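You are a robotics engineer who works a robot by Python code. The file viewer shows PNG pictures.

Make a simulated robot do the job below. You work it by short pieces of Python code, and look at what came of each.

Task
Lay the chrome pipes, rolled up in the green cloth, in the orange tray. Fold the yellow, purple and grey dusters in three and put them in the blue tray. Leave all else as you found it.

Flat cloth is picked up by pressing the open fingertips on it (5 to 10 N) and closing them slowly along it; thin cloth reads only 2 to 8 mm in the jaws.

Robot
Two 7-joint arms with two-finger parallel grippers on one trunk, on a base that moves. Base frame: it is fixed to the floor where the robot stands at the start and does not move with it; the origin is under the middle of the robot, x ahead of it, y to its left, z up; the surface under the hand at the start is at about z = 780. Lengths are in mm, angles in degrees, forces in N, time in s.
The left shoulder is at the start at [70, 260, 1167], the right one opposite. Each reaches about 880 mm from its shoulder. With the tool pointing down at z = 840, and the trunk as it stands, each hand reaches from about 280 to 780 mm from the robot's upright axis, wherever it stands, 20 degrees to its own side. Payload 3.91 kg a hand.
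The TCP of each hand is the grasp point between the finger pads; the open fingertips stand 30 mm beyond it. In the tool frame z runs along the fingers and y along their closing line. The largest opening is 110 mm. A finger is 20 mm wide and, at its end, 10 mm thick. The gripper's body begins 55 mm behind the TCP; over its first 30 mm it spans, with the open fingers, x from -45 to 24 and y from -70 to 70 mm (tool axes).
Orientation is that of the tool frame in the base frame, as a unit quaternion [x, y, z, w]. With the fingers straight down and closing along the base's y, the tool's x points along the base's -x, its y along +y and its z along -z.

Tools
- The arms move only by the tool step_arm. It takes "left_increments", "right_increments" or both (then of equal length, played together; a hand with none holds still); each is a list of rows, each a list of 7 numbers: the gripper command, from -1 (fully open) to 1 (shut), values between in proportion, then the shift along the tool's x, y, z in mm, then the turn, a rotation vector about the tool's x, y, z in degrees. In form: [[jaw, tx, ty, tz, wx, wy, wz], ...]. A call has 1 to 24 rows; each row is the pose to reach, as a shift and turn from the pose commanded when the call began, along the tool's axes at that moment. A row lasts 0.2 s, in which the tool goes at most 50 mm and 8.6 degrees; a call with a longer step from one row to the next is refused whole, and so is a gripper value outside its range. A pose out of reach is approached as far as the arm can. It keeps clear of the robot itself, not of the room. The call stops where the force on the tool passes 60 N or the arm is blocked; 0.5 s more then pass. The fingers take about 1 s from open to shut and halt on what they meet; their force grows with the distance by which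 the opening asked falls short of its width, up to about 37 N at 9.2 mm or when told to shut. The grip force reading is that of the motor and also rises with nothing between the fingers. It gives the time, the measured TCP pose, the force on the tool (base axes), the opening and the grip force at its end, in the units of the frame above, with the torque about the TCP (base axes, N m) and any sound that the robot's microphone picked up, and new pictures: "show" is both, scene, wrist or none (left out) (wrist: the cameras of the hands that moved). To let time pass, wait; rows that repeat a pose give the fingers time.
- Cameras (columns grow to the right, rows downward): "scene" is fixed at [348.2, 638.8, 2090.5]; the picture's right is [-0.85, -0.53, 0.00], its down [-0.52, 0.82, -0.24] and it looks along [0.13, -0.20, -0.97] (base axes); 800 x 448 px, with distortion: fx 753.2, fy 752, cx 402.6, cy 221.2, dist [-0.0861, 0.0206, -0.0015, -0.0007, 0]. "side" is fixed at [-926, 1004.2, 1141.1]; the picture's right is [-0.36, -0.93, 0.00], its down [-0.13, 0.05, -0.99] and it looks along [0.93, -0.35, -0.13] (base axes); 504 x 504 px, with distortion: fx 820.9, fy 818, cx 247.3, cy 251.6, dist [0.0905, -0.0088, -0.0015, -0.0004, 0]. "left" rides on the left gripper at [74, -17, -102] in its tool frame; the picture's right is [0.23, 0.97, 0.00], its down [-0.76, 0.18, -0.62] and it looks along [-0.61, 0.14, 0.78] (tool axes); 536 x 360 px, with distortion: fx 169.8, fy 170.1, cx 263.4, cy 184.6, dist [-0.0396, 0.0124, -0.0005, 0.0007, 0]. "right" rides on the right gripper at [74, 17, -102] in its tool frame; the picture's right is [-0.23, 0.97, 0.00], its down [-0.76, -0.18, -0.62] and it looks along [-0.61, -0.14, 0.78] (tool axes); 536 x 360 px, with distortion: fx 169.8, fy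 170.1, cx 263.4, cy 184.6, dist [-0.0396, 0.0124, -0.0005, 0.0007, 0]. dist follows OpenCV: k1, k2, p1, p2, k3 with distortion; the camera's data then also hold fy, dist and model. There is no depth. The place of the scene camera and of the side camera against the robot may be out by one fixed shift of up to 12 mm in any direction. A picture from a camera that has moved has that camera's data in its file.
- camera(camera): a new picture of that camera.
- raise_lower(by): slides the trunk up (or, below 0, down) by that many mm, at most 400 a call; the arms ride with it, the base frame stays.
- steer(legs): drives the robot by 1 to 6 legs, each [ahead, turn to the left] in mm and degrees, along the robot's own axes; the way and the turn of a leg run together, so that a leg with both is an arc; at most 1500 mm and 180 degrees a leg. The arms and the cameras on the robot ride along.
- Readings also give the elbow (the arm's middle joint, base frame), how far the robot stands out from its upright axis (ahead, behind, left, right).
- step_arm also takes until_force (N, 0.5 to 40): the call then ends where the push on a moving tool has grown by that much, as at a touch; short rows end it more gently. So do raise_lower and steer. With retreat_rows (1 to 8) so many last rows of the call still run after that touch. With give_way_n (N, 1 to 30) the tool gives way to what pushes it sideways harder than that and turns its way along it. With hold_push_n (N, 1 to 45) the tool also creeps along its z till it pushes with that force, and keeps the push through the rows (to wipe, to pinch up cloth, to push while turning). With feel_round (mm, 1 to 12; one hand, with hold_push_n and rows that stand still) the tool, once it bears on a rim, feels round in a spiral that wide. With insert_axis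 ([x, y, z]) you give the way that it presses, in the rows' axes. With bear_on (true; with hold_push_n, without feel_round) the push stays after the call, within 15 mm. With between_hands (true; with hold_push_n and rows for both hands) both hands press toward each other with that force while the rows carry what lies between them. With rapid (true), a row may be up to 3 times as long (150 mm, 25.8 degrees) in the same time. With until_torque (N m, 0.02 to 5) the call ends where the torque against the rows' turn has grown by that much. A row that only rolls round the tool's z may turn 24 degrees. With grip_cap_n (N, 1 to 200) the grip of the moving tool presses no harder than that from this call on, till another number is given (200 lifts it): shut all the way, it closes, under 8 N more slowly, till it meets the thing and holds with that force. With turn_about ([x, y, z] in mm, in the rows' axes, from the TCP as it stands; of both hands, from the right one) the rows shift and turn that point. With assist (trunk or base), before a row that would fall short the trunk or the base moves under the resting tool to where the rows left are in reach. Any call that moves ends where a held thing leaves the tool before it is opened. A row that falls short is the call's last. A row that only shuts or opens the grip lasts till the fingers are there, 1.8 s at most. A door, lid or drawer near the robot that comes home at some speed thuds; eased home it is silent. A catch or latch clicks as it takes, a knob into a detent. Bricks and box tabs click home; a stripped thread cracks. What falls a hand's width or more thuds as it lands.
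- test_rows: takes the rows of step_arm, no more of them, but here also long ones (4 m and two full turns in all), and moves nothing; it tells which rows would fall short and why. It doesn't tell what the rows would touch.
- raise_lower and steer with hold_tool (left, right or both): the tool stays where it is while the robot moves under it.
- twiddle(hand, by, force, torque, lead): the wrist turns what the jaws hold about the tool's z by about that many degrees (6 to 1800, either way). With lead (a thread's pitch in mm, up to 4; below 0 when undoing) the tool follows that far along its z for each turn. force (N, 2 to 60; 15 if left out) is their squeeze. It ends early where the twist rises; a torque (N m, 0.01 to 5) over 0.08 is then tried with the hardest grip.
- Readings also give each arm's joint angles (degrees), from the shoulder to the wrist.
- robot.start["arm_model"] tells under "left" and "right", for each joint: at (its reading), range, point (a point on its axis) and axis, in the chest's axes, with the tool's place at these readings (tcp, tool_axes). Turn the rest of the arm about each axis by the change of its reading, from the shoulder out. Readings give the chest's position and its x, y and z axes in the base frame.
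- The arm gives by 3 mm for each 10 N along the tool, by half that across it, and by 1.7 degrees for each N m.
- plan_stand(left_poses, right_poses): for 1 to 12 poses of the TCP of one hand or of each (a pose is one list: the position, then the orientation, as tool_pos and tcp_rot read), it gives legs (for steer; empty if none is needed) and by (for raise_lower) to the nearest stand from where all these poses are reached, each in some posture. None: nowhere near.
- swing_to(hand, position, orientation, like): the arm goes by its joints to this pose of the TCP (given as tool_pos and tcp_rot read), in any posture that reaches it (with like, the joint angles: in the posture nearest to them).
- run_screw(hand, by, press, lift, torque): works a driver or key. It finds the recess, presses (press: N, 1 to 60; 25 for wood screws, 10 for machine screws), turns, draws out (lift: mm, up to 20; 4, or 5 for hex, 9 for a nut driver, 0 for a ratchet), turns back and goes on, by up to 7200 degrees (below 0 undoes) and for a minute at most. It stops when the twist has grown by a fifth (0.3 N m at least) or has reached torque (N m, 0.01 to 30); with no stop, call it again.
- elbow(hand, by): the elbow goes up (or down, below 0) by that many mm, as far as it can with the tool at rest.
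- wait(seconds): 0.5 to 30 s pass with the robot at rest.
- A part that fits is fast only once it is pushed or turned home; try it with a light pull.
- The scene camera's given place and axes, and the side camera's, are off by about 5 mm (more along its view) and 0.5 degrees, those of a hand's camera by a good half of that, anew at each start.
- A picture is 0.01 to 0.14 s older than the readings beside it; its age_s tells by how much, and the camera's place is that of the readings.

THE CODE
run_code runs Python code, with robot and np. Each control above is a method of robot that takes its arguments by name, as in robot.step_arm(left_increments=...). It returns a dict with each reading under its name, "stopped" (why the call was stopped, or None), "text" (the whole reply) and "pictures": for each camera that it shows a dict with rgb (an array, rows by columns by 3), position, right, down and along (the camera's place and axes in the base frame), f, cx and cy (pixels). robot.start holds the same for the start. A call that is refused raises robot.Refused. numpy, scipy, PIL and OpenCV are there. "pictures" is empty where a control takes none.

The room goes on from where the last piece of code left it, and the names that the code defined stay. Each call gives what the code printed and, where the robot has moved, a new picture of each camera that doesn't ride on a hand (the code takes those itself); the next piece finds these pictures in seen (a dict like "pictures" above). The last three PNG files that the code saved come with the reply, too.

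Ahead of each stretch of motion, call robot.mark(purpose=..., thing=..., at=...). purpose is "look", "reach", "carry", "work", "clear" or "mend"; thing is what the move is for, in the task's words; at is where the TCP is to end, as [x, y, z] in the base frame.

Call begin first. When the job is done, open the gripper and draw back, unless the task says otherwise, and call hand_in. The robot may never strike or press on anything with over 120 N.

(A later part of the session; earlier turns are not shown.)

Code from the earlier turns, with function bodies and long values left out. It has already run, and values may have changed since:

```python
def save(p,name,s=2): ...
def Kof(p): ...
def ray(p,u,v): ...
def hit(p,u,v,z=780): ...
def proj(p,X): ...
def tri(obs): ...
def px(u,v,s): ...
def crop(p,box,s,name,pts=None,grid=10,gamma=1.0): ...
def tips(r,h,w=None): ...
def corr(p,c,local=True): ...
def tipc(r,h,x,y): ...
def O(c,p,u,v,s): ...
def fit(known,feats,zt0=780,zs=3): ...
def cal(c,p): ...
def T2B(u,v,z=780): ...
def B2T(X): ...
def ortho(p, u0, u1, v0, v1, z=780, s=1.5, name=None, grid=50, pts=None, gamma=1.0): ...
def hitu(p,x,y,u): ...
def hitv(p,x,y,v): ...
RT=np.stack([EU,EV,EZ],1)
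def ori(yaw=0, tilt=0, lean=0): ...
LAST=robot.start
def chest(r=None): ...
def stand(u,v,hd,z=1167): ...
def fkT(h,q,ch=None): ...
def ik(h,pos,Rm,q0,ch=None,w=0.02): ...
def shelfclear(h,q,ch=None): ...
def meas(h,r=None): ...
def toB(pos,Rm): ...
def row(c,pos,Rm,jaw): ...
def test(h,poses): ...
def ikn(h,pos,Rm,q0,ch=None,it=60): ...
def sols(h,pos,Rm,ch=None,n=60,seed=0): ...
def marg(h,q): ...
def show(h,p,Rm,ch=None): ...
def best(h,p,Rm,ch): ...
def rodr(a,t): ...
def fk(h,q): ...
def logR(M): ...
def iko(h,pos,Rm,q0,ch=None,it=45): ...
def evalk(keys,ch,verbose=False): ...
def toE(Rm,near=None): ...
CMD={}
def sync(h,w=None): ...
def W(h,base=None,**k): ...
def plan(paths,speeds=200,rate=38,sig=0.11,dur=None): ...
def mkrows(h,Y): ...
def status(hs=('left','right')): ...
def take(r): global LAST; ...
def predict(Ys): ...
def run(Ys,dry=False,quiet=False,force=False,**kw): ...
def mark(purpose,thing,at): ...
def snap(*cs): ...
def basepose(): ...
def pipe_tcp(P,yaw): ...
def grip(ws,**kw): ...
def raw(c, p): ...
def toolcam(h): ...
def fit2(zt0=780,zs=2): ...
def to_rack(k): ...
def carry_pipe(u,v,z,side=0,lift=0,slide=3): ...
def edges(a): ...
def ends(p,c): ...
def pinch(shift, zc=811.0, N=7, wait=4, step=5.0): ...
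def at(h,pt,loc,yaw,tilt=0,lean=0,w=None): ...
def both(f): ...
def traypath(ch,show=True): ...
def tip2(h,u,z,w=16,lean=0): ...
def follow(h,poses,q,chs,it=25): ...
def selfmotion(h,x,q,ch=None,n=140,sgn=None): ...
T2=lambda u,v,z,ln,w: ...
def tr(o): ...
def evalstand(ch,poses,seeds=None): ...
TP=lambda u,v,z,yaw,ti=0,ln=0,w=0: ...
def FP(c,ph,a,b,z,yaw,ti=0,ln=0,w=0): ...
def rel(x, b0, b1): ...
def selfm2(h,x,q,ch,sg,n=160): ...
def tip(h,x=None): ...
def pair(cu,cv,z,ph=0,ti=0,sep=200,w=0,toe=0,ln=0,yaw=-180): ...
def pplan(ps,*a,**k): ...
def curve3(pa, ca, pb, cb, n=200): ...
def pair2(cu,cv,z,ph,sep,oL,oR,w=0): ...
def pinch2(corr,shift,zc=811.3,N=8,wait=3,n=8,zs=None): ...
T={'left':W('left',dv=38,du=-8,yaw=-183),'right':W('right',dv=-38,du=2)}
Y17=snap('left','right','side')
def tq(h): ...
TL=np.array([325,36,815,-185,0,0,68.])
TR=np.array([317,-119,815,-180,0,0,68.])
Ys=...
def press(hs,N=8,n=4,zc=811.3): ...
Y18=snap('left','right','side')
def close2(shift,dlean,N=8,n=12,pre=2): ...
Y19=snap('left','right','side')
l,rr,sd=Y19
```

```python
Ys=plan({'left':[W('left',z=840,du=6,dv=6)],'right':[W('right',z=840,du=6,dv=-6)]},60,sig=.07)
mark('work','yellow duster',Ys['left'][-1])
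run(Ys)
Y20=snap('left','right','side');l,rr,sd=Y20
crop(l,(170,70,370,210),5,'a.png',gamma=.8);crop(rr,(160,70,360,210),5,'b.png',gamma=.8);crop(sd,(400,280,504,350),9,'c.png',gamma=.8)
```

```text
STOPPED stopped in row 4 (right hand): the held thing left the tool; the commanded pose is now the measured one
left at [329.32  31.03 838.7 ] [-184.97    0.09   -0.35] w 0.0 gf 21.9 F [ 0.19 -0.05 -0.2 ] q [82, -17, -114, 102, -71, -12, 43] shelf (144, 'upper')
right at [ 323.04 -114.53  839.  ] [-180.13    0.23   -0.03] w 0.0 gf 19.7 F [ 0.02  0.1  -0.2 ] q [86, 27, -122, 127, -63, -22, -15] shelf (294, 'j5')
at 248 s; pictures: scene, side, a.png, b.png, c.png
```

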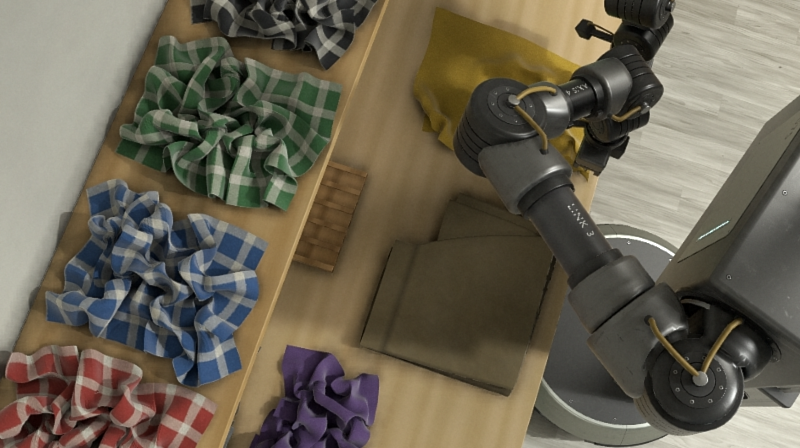

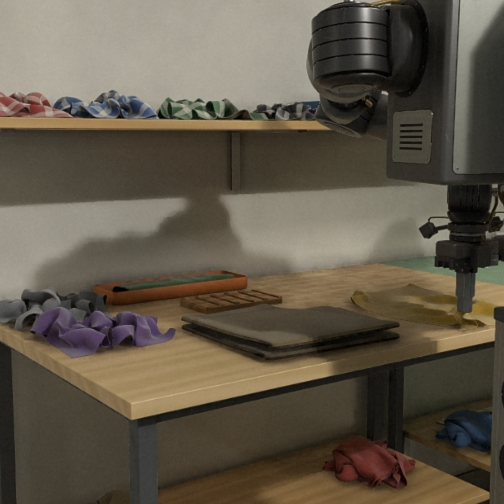

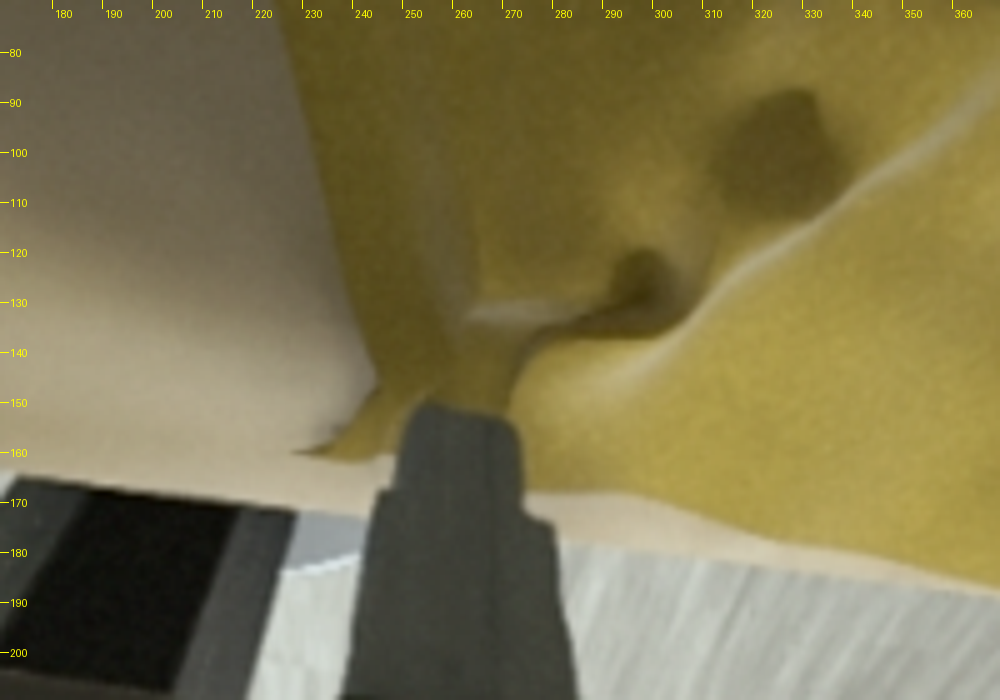

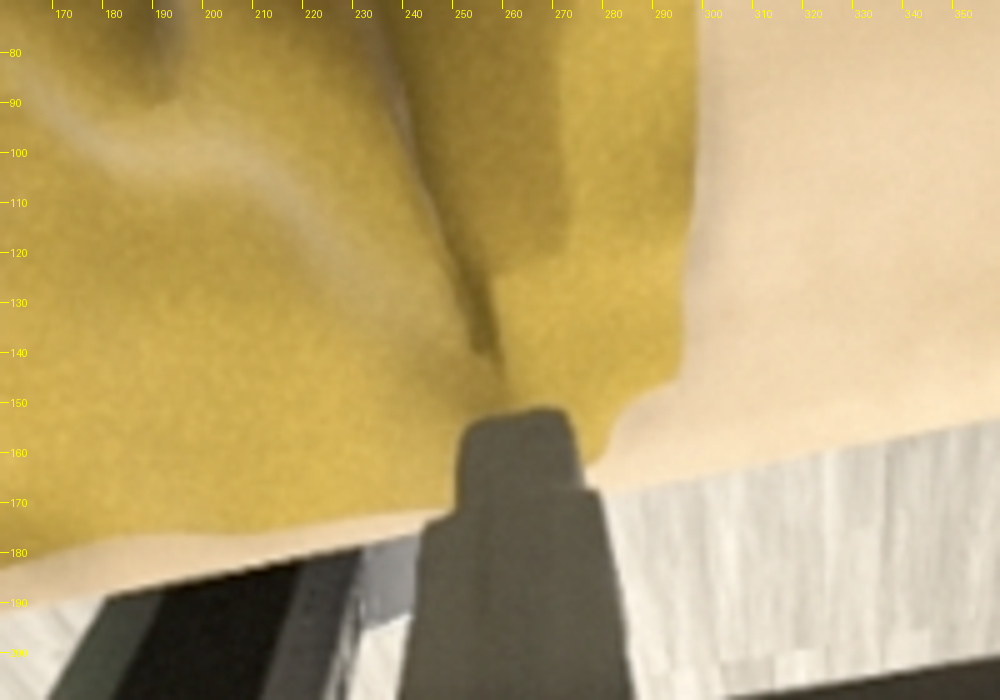

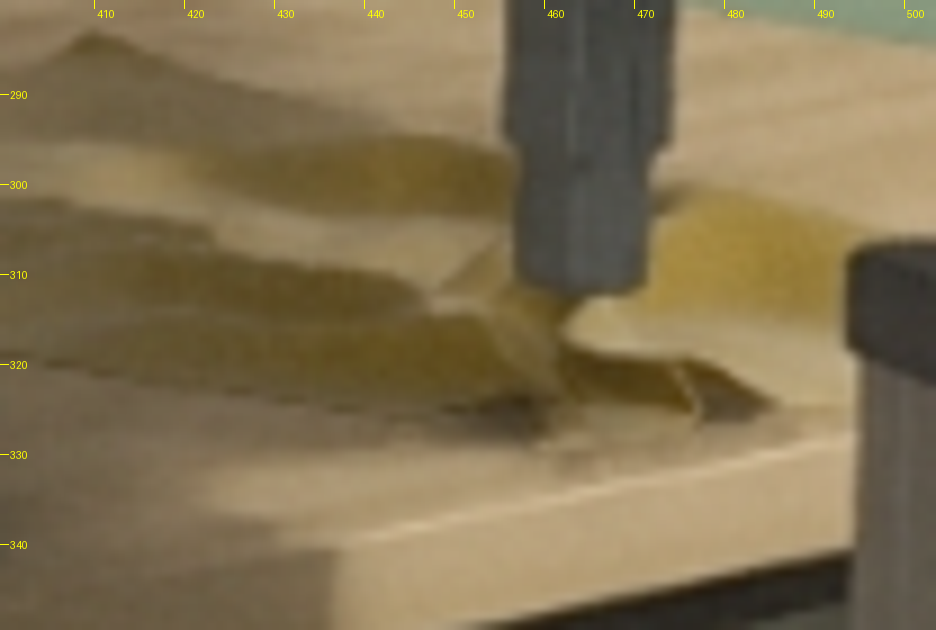

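```python
status()
bp=basepose();qL=np.array(LAST['left_joint angles']);qR=np.array(LAST['right_joint angles'])
def ev(h,x,ch,q0,steps=6,x0=None):
    x0=CMD[h] if x0 is None else x0;q=np.array(q0,float);m=99
    for s in np.linspace(0,1,steps+1)[1:]:
        y=x0+(x-x0)*s;q,e=iko(h,y[:3],ori(*y[3:6]),q,ch,it=22);m=min(m,marg(h,q) if e<1 else -99)
    p=fkT(h,q,ch)[2];return m,(marg(h,q) if e<1 else -99),q,p
print('side clamps from here')
for zt in (1247,1400):
  ch=stand(bp[0],bp[1],bp[2],zt)
  for ln in (40,55):
    a=ev('left',TP(280,70,781,-180,0,ln),ch,qL);b=ev('right',TP(280,-160,781,-180,0,-ln),ch,qR);print(zt,ln,a[:2],a[2].round(),a[3][3].round(),b[:2],b[2].round())
print('front clamps')
for st in ((-60,246,-20),(-130,272,-30),(-130,272,-40),(-100,60,-10),(-170,-45,0),(-100,-45,0)):
 for zt in (1100,1247,1400):
  ch=stand(*st,zt);s=''
  for ln in (45,65):
    a=ev('left',TP(290,70,778,-90,0,ln),ch,qL,x0=rel(CMD['left'],bp,st));b=ev('right',TP(290,-160,778,-270,0,-ln),ch,qR,x0=rel(CMD['right'],bp,st))
    s+=' | ln%d L%s el%d R%s el%d'%(ln,a[:2],a[3][3][2],b[:2],b[3][3][2])
  print(st,zt,s)
```

```text
left at [329.32  31.03 838.7 ] [-184.97    0.09   -0.35] w 0.0 gf 21.9 F [ 0.19 -0.05 -0.2 ] q [82, -17, -114, 102, -71, -12, 43] shelf (144, 'upper')
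right at [ 323.04 -114.53  839.  ] [-180.13    0.23   -0.03] w 0.0 gf 19.7 F [ 0.02  0.1  -0.2 ] q [86, 27, -122, 127, -63, -22, -15] shelf (294, 'j5')
side clamps from here
1247 40 (9, 18) [  38.   23. -100.  126.  -18.  -61.  -30.] [457. 464. 961.] (18, 37) [  61.   61. -101.  107.  -45.   15.  -70.]
1247 55 (11, 21) [ 21.  31. -93. 123.   8. -41. -66.] [382. 543. 930.] (19, 42) [  57.   60. -100.   95.  -42.   35.  -78.]
1400 40 (16, 45) [ 13.  22. -83.  97.  -4. -38. -67.] [ 327.  503. 1048.] (33, 45) [ 44.  47. -98.  78. -39.  20. -86.]
1400 55 (18, 47) [  8.  24. -81.  91.   2. -15. -75.] [ 302.  527. 1046.] (34, 44) [  44.   41. -103.   60.  -37.   46.  -93.]
front clamps
(-60, 246, -20) 1100  | ln45 L(-19, -19) el1143 R(5, 5) el1048 | ln65 L(-33, -33) el1080 R(6, 7) el954
(-60, 246, -20) 1247  | ln45 L(-17, -17) el1133 R(21, 25) el1061 | ln65 L(-25, -25) el1071 R(21, 32) el1005
(-60, 246, -20) 1400  | ln45 L(14, 14) el1082 R(34, 54) el1112 | ln65 L(0, 0) el1071 R(37, 57) el1072
(-130, 272, -30) 1100  | ln45 L(-7, -7) el1164 R(11, 26) el1031 | ln65 L(-21, -21) el1097 R(11, 25) el937
(-130, 272, -30) 1247  | ln45 L(-5, -5) el1153 R(25, 44) el1036 | ln65 L(-18, -18) el1087 R(25, 47) el976
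(-130, 272, -30) 1400  | ln45 L(18, 22) el1086 R(34, 52) el1107 | ln65 L(8, 8) el1074 R(36, 47) el1070
(-130, 272, -40) 1100  | ln45 L(-9, -9) el1172 R(12, 36) el1024 | ln65 L(-20, -20) el1101 R(12, 34) el914
(-130, 272, -40) 1247  | ln45 L(-4, -4) el1161 R(26, 52) el1029 | ln65 L(-17, -17) el1095 R(26, 53) el968
(-130, 272, -40) 1400  | ln45 L(19, 22) el1084 R(33, 40) el1109 | ln65 L(14, 16) el1071 R(36, 37) el1073
(-100, 60, -10) 1100  | ln45 L(-25, -25) el1145 R(-57, -57) el1133 | ln65 L(-46, -46) el1047 R(-22, -22) el821
(-100, 60, -10) 1247  | ln45 L(-15, -15) el1134 R(17, 19) el902 | ln65 L(-32, -32) el1062 R(18, 28) el894
(-100, 60, -10) 1400  | ln45 L(11, 11) el1090 R(34, 49) el1051 | ln65 L(17, 17) el1029 R(37, 41) el1032
(-170, -45, 0) 1100  | ln45 L(0, 0) el1167 R(0, 0) el1167 | ln65 L(-53, -53) el1032 R(0, 1) el956
(-170, -45, 0) 1247  | ln45 L(-3, -3) el1149 R(21, 26) el1021 | ln65 L(8, 8) el1040 R(20, 30) el870
(-170, -45, 0) 1400  | ln45 L(20, 38) el1056 R(34, 38) el1046 | ln65 L(23, 30) el1021 R(30, 30) el1020
(-100, -45, 0) 1100  | ln45 L(-41, -41) el1111 R(-71, -71) el1062 | ln65 L(-91, -87) el965 R(-14, -14) el930
(-100, -45, 0) 1247  | ln45 L(-23, -23) el1116 R(14, 15) el987 | ln65 L(-3, -3) el1003 R(15, 29) el885
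(-100, -45, 0) 1400  | ln45 L(20, 28) el1029 R(32, 32) el1025 | ln65 L(23, 29) el1026 R(29, 29) el1026
at 248 s; pictures: none, as the robot has not moved
```

```python
print('diagonal clamps from here')
for zt in (1247,1330,1425):
  ch=stand(bp[0],bp[1],bp[2],zt)
  for az in (45,65):
   for ln in (50,):
    a=ev('left',TP(278,72,779,-90-az,0,ln),ch,qL);b=ev('right',TP(278,-162,779,-270+az,0,-ln),ch,qR);print(zt,az,ln,a[:2],a[2].round(),a[3][3].round(),a[3][5].round(),b[:2],b[2].round(),b[3][3].round())
print('tray')
for st in ((200,150,-30),(200,0,-20),(170,-120,-10),(150,-236,0)):
  ch=stand(*st,1425);print(st)
  for az in (0,25):
    s=''
    for u,z,ln in ((790,1570,65),(900,1500,65),(800,1380,50),(920,1270,45),(800,1185,25)):
        o=[]
        for h,x,q0 in (('left',TP(u,-110,z,-90-az,0,ln),[100,20,-110,90,-50,0,60]),('right',TP(u,-360,z,-270+az,0,-ln),[100,20,-110,90,-50,0,60])):
            q,e=iko(h,x[:3],ori(*x[3:6]),q0,ch);o.append((marg(h,q) if e<1 else -99,min(99,shelfclear(h,q,ch)[0]),int(fkT(h,q,ch)[2][3][2])))
        s+=' | L%d/%d/%d R%d/%d/%d'%(*o[0],*o[1])
    print('  ',az,s)
```

```text
diagonal clamps from here
1247 45 50 (-37, -37) [  49.  -53. -175.  113. -121.  -49.  197.] [ 248.   89. 1075.] [159. 191. 920.] (18, 26) [ 29.  74. -87. 118.  -4.  -0. -51.] [ -24. -421. 1129.]
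1247 65 50 (10, 17) [  55.   -6. -130.  123.  -64.  -98.   75.] [ 463.  264. 1015.] [207. 225. 920.] (18, 34) [ 38.  70. -85. 110. -25.  14. -60.] [   7. -423. 1125.]
1330 45 50 (3, 8) [  47.  -11. -139.  103.  -38. -100.   70.] [ 415.  252. 1061.] [159. 191. 920.] (30, 41) [ 15.  64. -75. 103.  -6.   6. -58.] [ -25. -391. 1146.]
1330 65 50 (13, 37) [ -2.  19. -84. 107.  38. -38. -88.] [233. 519. 963.] [207. 225. 920.] (30, 49) [ 28.  62. -81.  95. -24.  18. -69.] [  22. -399. 1150.]
1425 45 50 (18, 28) [-11.   5. -77.  78.  48. -21. -80.] [ 153.  451. 1051.] [159. 191. 920.] (36, 63) [ 10.  52. -71.  81.  -7.  15. -65.] [  -9. -346. 1174.]
1425 65 50 (18, 39) [ -2.  16. -82.  86.  30. -23. -77.] [ 225.  497. 1053.] [207. 225. 920.] (36, 62) [ 25.  50. -83.  73. -22.  27. -76.] [  53. -356. 1183.]
tray
(200, 150, -30)
   0  | L5/99/1721 R40/99/1615 | L8/99/1663 R36/99/1562 | L9/99/1665 R39/99/1550 | L13/73/1546 R15/73/1458 | L17/23/1544 R30/23/1476
   25  | L18/99/1746 R46/99/1599 | L22/99/1674 R-99/99/1512 | L21/99/1676 R42/99/1536 | L25/73/1546 R-99/75/1402 | L23/23/1543 R24/23/1465
(200, 0, -20)
   0  | L12/99/1766 R31/99/1660 | L14/99/1707 R38/99/1593 | L16/99/1705 R33/99/1596 | L17/73/1581 R36/73/1492 | L20/23/1571 R29/23/1512
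   25  | L18/99/1747 R41/99/1603 | L26/99/1672 R48/99/1559 | L24/99/1686 R41/99/1548 | L28/73/1549 R40/73/1479 | L25/23/1556 R33/23/1496
(170, -120, -10)
   0  | L15/99/1762 R25/99/1703 | L19/99/1692 R32/99/1626 | L19/99/1696 R27/99/1636 | L22/73/1561 R32/73/1512 | L22/23/1560 R27/23/1528
   25  | L24/99/1706 R37/99/1626 | L33/99/1626 R44/99/1570 | L27/99/1645 R37/99/1569 | L34/73/1519 R41/73/1486 | L27/23/1538 R31/23/1507
(150, -236, 0)
   0  | L20/99/1735 R20/99/1736 | L26/99/1655 R26/99/1656 | L23/99/1666 R23/99/1667 | L27/73/1530 R27/73/1530 | L25/23/1541 R24/23/1541
   25  | L31/99/1658 R31/99/1659 | L40/99/1588 R40/99/1588 | L33/99/1598 R33/99/1599 | L38/73/1495 R38/73/1495 | L30/23/1518 R30/23/1519
at 248 s; pictures: none, as the robot has not moved
```

```python
Y21=snap('left','right','scene');l,rr,sc=Y21
ortho(l,280,440,-100,120,782,4.5,'a.png',grid=10,gamma=.7)
ortho(rr,280,440,-210,10,782,4.5,'b.png',grid=10,gamma=.7)
ortho(sc,280,720,-200,160,781,2.2,'c.png',grid=20,gamma=.8)
```

```text
at 248 s; pictures: a.png, b.png, c.png
```

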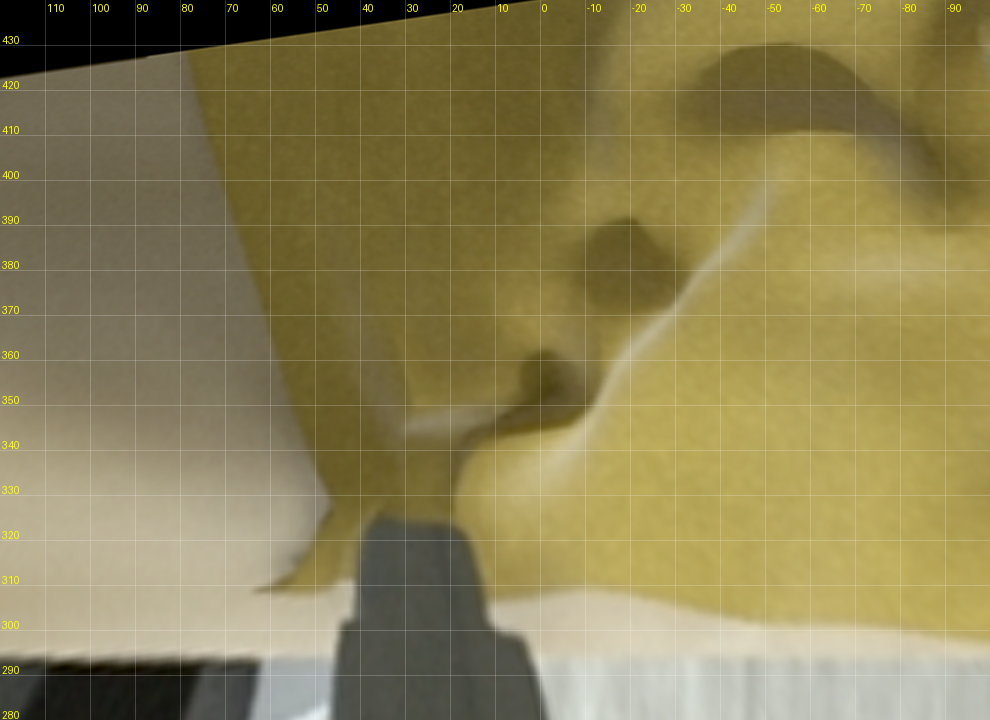

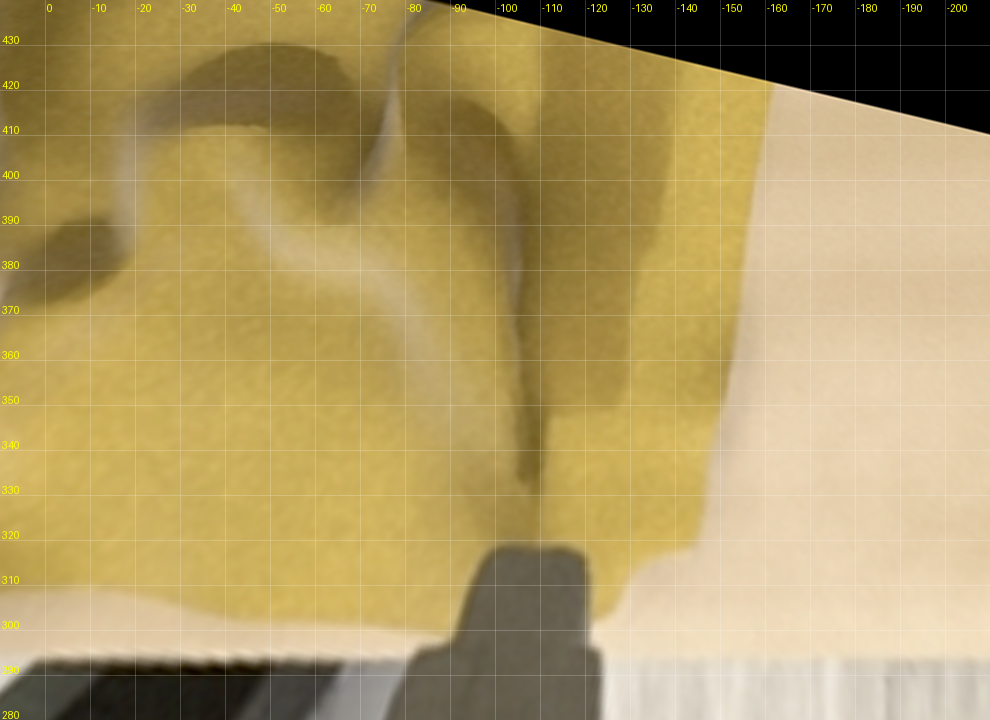

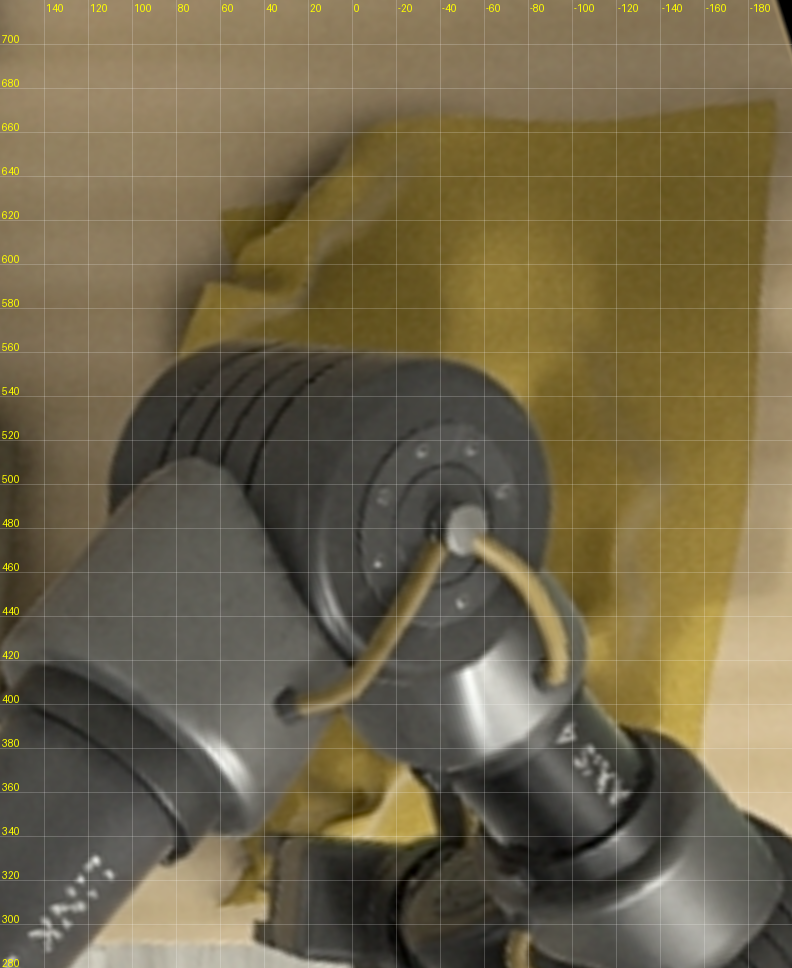

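```python
sync('left',0);sync('right',0)
TL=np.array([358,47,814,-180,0,0,0.]);TR=np.array([354,-139,814,-180,0,0,0.])
mark('mend','yellow duster',W('left',TL,u=309,v=80,z=811))
run(plan({'left':[W('left',TL,z=838),TL],'right':[W('right',TR,z=838),TR]},[100,60],sig=.07),quiet=True)
Y={}
for h,T,(u,v) in (('left',TL,(309,79)),('right',TR,(309,-166))):
    a=W(h,T,z=811);b=W(h,T,z=811,u=u,v=v)
    Y[h]=np.array([W(h,a,du=.02),a]+[a+(b-a)*s for s in (.08,.25,.45,.65,.85,.96,1)])
run(Y,hold_push_n=5)
for h in CMD: CMD[h][2]-=.25*LAST[h+'_contact_force'][2]
Y22=snap('left','right','scene','side');l,rr,sc,sd=Y22
ortho(l,230,400,-40,150,782,5,'a.png',grid=10,gamma=.7)
ortho(rr,230,400,-230,-40,782,5,'b.png',grid=10,gamma=.7)
crop(sd,(400,280,504,360),9,'c.png',gamma=.8)
```

```text
left at [309.19  78.25 811.5 ] [-180.02   -0.1     0.13] w 0.0 gf 21.4 F [ 1.65 -0.82  6.  ] q [77, -14, -117, 109, -72, -20, 53] shelf (139, 'upper')
right at [ 310.24 -165.35  811.4 ] [-180.13   -0.23    0.03] w 0.0 gf 20.7 F [1.45 1.29 5.3 ] q [83, 37, -124, 123, -59, -25, -29] shelf (313, 'j5')
at 251 s; pictures: scene, side, a.png, b.png, c.png
```

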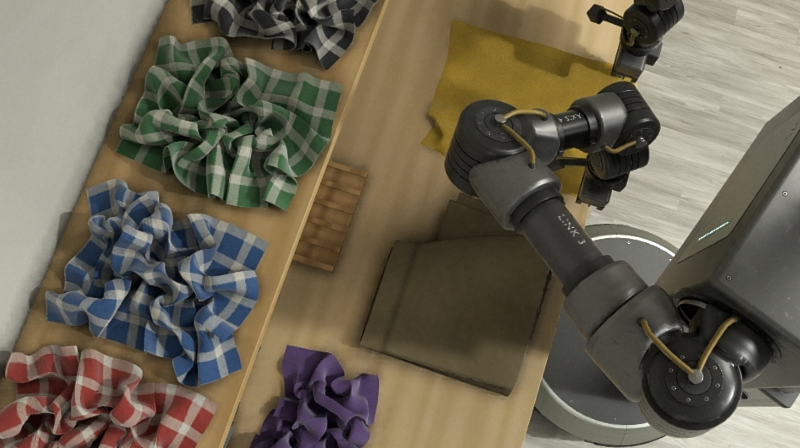

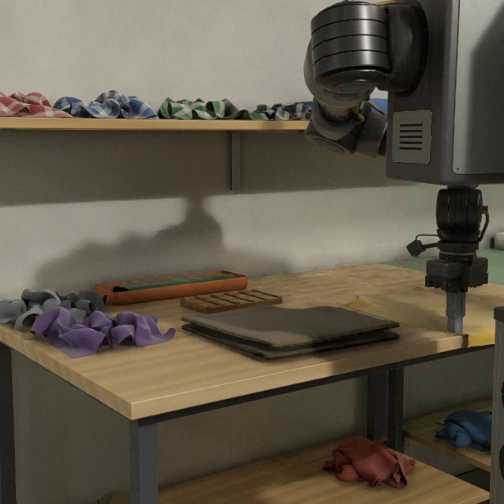

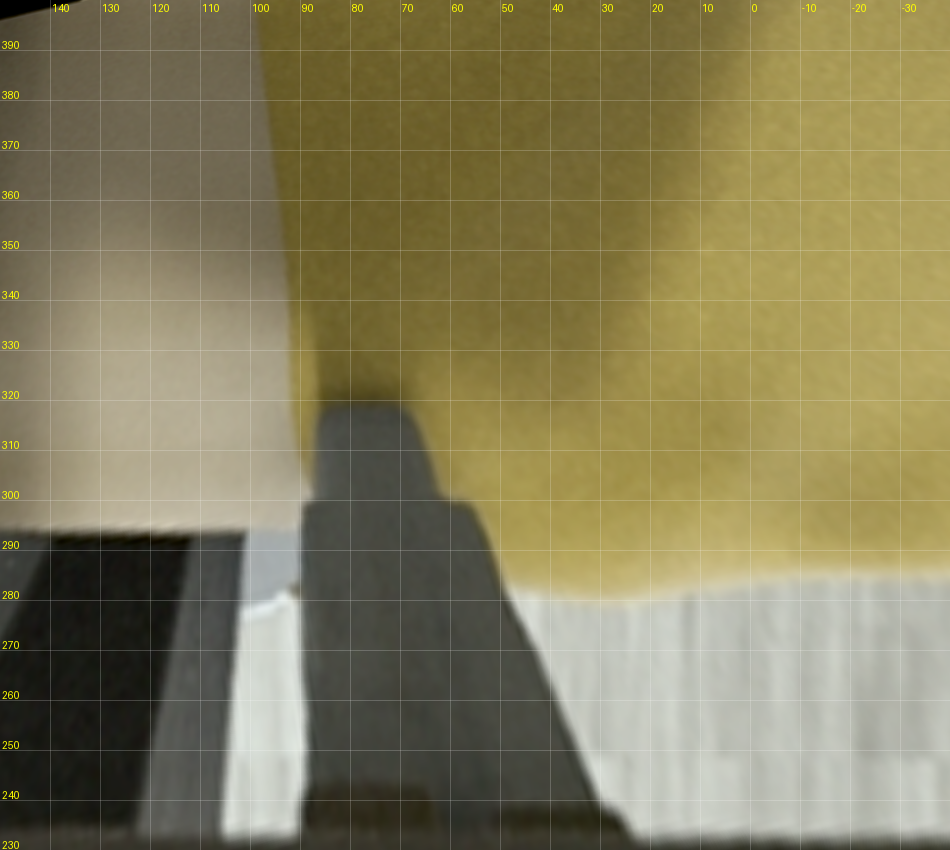

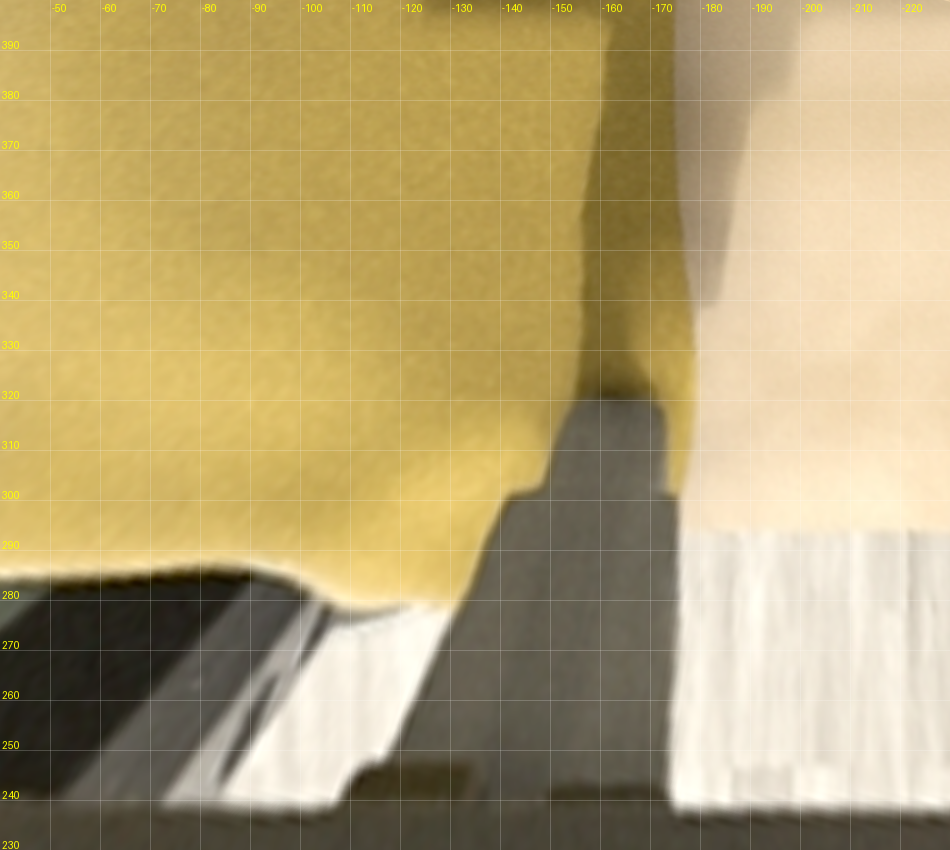

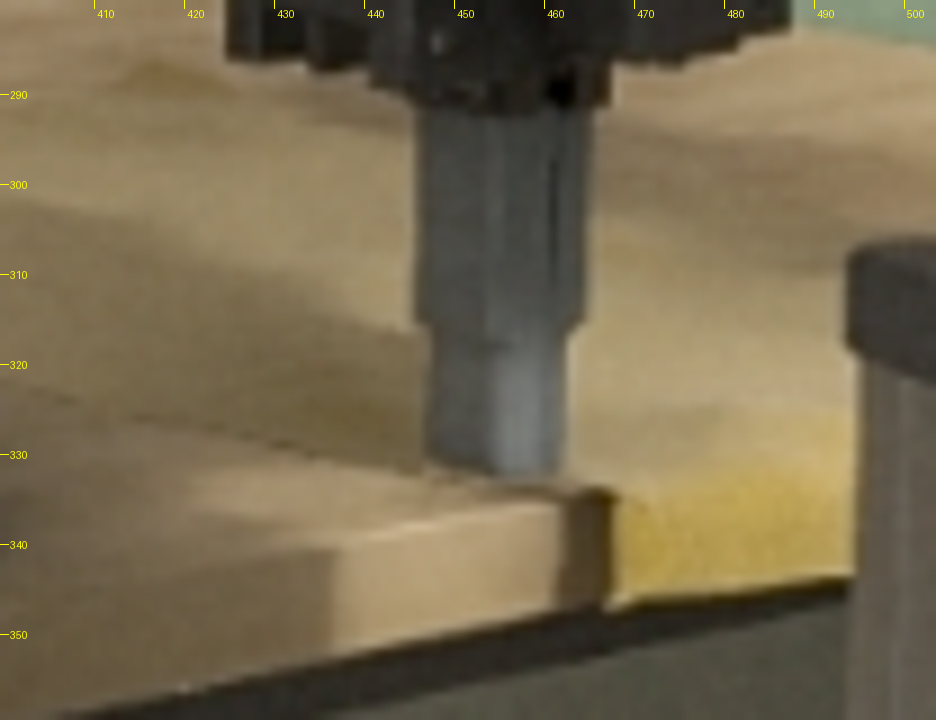

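```python
def bodypts(x):
    R=ori(*x[3:6]);P=[]
    for a in (-45,24):
        for b in (-53,53):
            for c in (-55,-85): P.append(x[:3]+R@np.array([a,b,c]))
    return np.array(P)
GL=TP(282.5,58,769,-180,-15,60,40);GR=TP(282.5,-137,769,-180,-15,-60,40)
print(bodypts(GL).round(),GL[:3]+ori(*GL[3:6])@np.array([74,-17,-102]))
run(plan({'left':[W('left',du=17)],'right':[W('right',du=18)]},50,sig=.05),quiet=True)
for h in CMD: CMD[h][2]+=0
pl=[W('left',z=830),TP(292,112,812,-180,-8,32,25),TP(279,125,782,-180,-15,60,40)]
pr=[W('right',z=830),TP(292,-198,812,-180,-8,-32,25),TP(279,-207,782,-180,-15,-60,40)]
Ys=plan({'left':pl,'right':pr},[80,150,150],rate=38,sig=.08)
run(Ys,dry=True)
Y23=snap('left','right','scene','side');l,rr,sc,sd=Y23
ortho(l,250,360,0,130,782,6,'a.png',grid=10,gamma=.7)
ortho(rr,250,360,-220,-90,782,6,'b.png',grid=10,gamma=.7)
crop(sd,(420,300,504,360),10,'c.png',gamma=.8)
```

```text
[[217. 146. 758.]
 [209. 171. 773.]
 [217.  93. 850.]
 [209. 118. 865.]
 [284. 161. 767.]
 [276. 186. 782.]
 [284. 108. 859.]
 [276. 133. 874.]] [319.81 193.51 827.6 ]
 predict left 11 rows; shelf (119, 'upper') (122, 'upper') margin -5 end q [  53.   -6. -147.  123.  -78. -120.   87.]
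 predict right 11 rows; shelf (297, 'fore') (297, 'j5') margin 21 end q [ 42.  67. -88.  92. -30.  41. -80.]
  left hand would fall short: row 7, 8, 9, 10, 11 (row 7: joint 2 at its end (1 is at the shoulder); short by 9.0 mm and 5.0 degrees; another posture of the arm reaches the last pose; with assist the robot looks for a place from which the rows are in reach)
at 252 s; pictures: scene, side, a.png, b.png, c.png
```

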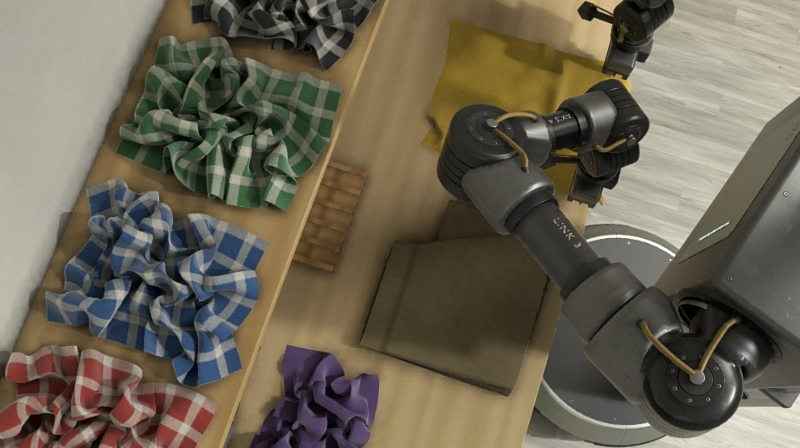

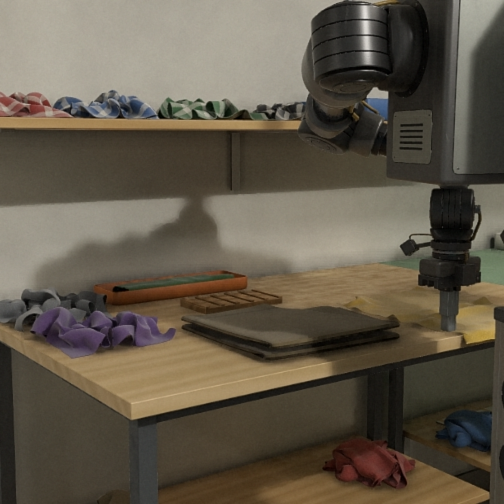

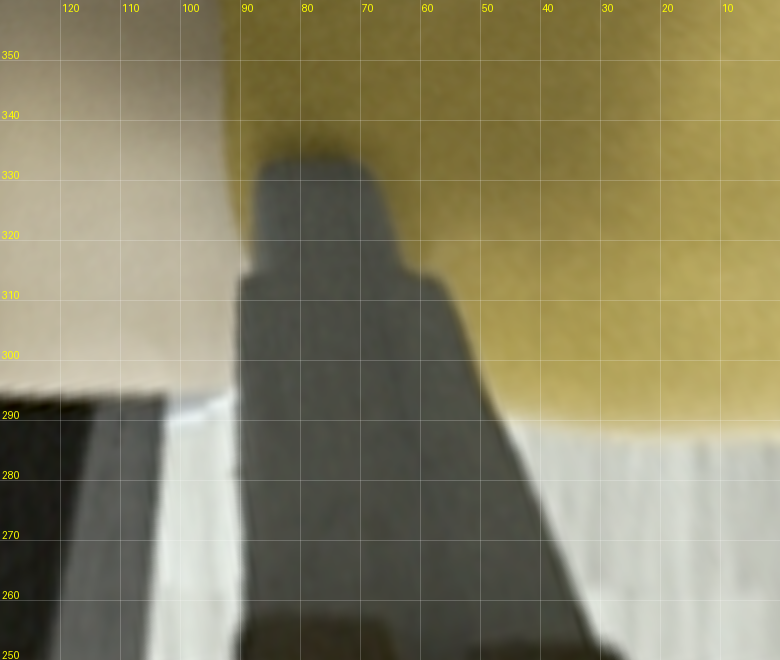

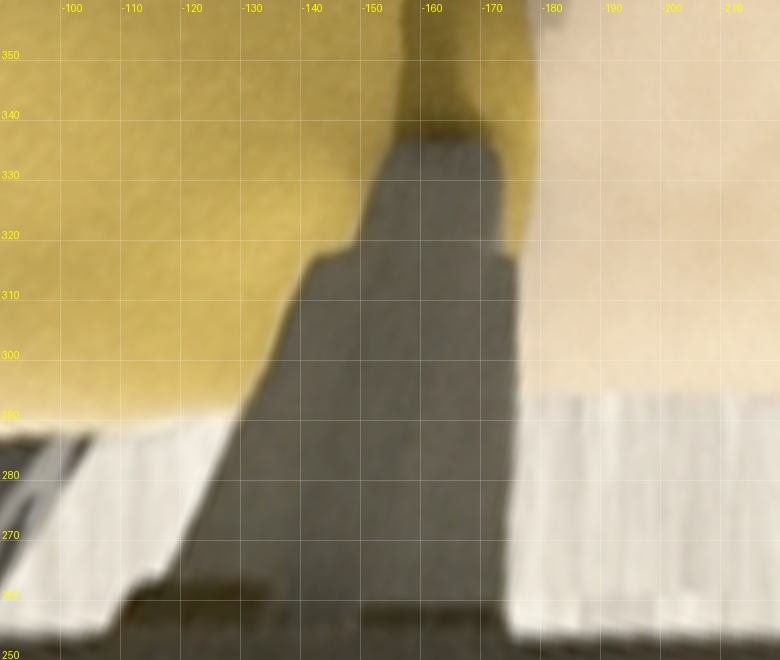

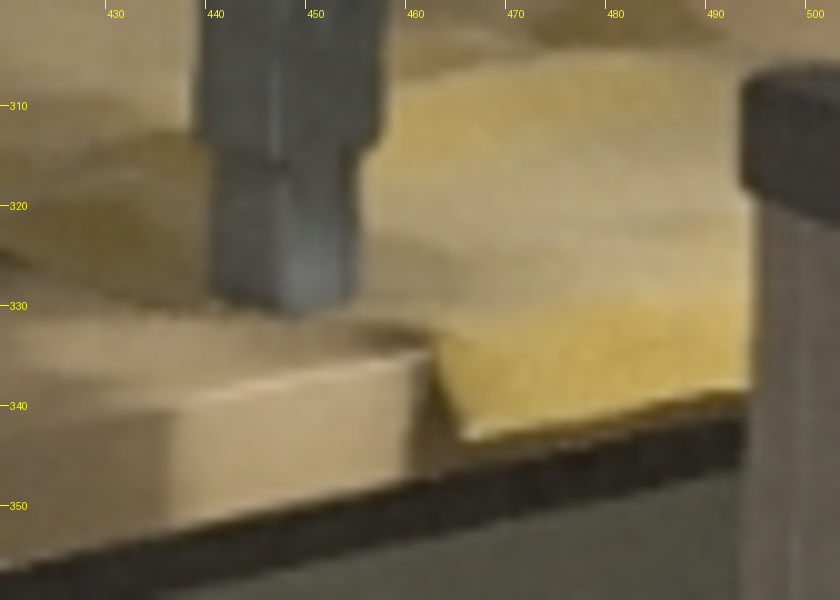

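```python
bp=basepose();qL=np.array(LAST['left_joint angles']);qR=np.array(LAST['right_joint angles'])
print('corner',[hitu(sd,466,343.5,u).round() for u in (283,286,289)],'table edge',hitu(sd,437,340,294).round(),hitu(sd,462,335,294).round())
for d,hd in ((150,-30),(150,-40),(200,-30),(200,-40),(260,-38)):
  st=(bp[0]-d*np.cos(np.radians(bp[2])),bp[1]-d*np.sin(np.radians(bp[2])),hd)
  for zt in (1340,1420):
    ch=stand(*st,zt);s=''
    for ln in (55,65):
        x0={h:rel(CMD[h],bp,st)+np.array([0,0,zt-1247,0,0,0,0]) for h in CMD}
        a=ev('left',TP(290,80,770,-90,0,ln),ch,qL,x0=x0['left']);b=ev('right',TP(290,-150,770,-270,0,-ln),ch,qR,x0=x0['right'])
        s+=' | ln%d L%s %s R%s %s'%(ln,a[:2],a[2].round(),b[:2],b[2].round())
    print(np.round(st),zt,s)
```

```text
corner [array([283.,  79., 766.]), array([286.,  75., 764.]), array([289.,  72., 763.])] table edge [294. 140. 779.] [294.  77. 778.]
[-85. 255. -30.] 1340  | ln55 L(-12, -12) [  48.  -31. -145.   53.  -96.  -50.  156.] R(30, 55) [ 20.  36. -69.  89.  10. -22. -45.] | ln65 L(-15, -13) [  36.  -33. -144.   32.  -97.  -64.  149.] R(31, 56) [ 14.  33. -65.  83.  17.  -8. -51.]
[-85. 255. -30.] 1420  | ln55 L(15, 15) [  33.   -8. -117.   55.  -10.  -92.   58.] R(30, 51) [ 19.  28. -70.  68.  13.  -8. -46.] | ln65 L(8, 8) [  30.  -15. -126.   41.   -8.  -93.   62.] R(31, 47) [ 14.  24. -65.  60.  18.   7. -51.]
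[-85. 255. -40.] 1340  | ln55 L(-14, -14) [  51.  -28. -152.   64.  -98.  -37.  172.] R(29, 50) [ 28.  27. -75.  81.   4. -19. -45.] | ln65 L(-19, -19) [  41.  -31. -155.   44. -103.  -44.  167.] R(30, 49) [ 23.  26. -73.  76.  12.  -6. -50.]
[-85. 255. -40.] 1420  | ln55 L(17, 17) [  32.   -1. -108.   62.  -22.  -98.   71.] R(30, 42) [ 26.  19. -76.  59.   7.  -5. -47.] | ln65 L(15, 15) [  30.   -7. -116.   49.  -20. -100.   74.] R(31, 38) [ 22.  15. -71.  50.  13.  10. -51.]
[-132.  272.  -30.] 1340  | ln55 L(-7, -7) [  49.  -24. -131.   49.  -91.  -62.  140.] R(30, 55) [ 27.  32. -71.  81.   6. -20. -41.] | ln65 L(11, 11) [  40.   -6. -112.   64.  -24. -104.   66.] R(31, 53) [ 21.  30. -67.  75.  15.  -7. -47.]
[-132.  272.  -30.] 1420  | ln55 L(15, 15) [  35.   -8. -116.   50.    2.  -86.   45.] R(30, 46) [ 25.  23. -72.  59.  10.  -5. -42.] | ln65 L(8, 8) [  31.  -15. -125.   34.    4.  -86.   49.] R(31, 42) [ 20.  19. -65.  49.  16.  10. -48.]
[-132.  272.  -40.] 1340  | ln55 L(-10, -10) [  54.  -23. -146.   61.  -94.  -43.  162.] R(30, 45) [ 34.  22. -78.  71.   1. -16. -40.] | ln65 L(-14, -14) [  44.  -26. -148.   42.  -98.  -51.  158.] R(30, 44) [ 29.  21. -75.  66.  10.  -4. -46.]
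[-132.  272.  -40.] 1420  | ln55 L(19, 23) [  35.    1. -108.   59.  -15.  -92.   62.] R(30, 35) [ 31.  12. -77.  46.   5.   0. -43.] | ln65 L(17, 17) [  33.   -6. -117.   46.  -13.  -94.   66.] R(30, 30) [ 27.   7. -69.  35.   9.  17. -51.]
[-189.  292.  -38.] 1340  | ln55 L(8, 17) [ 41.   6. -95.  72. -34. -98.  66.] R(30, 40) [ 40.  17. -79.  59.  -1. -11. -36.] | ln65 L(13, 13) [  42.    2. -107.   65.  -23. -102.   65.] R(31, 38) [ 35.  15. -75.  53.   9.   1. -42.]
[-189.  292.  -38.] 1420  | ln55 L(20, 23) [  36.   -0. -108.   50.    4.  -83.   41.] R(16, 16) [ 38.  -0. -74.  18.   1.  14. -43.] | ln65 L(15, 15) [  34.   -8. -118.   35.    9.  -83.   44.] R(-99, -99) [ 31.   3. -57.  25.  -0.  20. -61.]
at 252 s; pictures: none, as the robot has not moved
```

```python
mark('mend','yellow duster',W('left',du=32))
run(plan({'left':[W('left',du=32,dv=1)],'right':[W('right',du=32,dv=-1)]},60,sig=.05),quiet=True)
TL=np.array([310,46,822,-180,0,0,57.]);TR=np.array([308,-124,822,-180,0,0,57.])
Ys=plan({'left':[W('left',z=826,tilt=0,lean=0),TL],'right':[W('right',z=826,tilt=0,lean=0),TR]},[60,90],dur=[0,.7],sig=.06)
run(Ys)
Y24=snap('left','right','scene','side');l,rr,sc,sd=Y24
ortho(l,280,390,-20,120,781.5,6,'a.png',grid=10,gamma=.7)
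ortho(rr,280,390,-200,-60,781.5,6,'b.png',grid=10,gamma=.7)
crop(sd,(400,280,504,360),9,'c.png',gamma=.8)
```

```text
left at [309.64  46.41 822.  ] [-180.13    0.21   -0.14] w 56.7 gf 0.1 F [ 0.22  0.05 -0.1 ] q [78, -17, -114, 104, -73, -16, 50] shelf (148, 'upper')
right at [ 306.23 -125.    821.  ] [-180.13   -0.11    0.01] w 56.7 gf 0.0 F [0.02 0.1  0.2 ] q [83, 30, -123, 127, -63, -26, -18] shelf (311, 'j5')
at 255 s; pictures: scene, side, a.png, b.png, c.png
```

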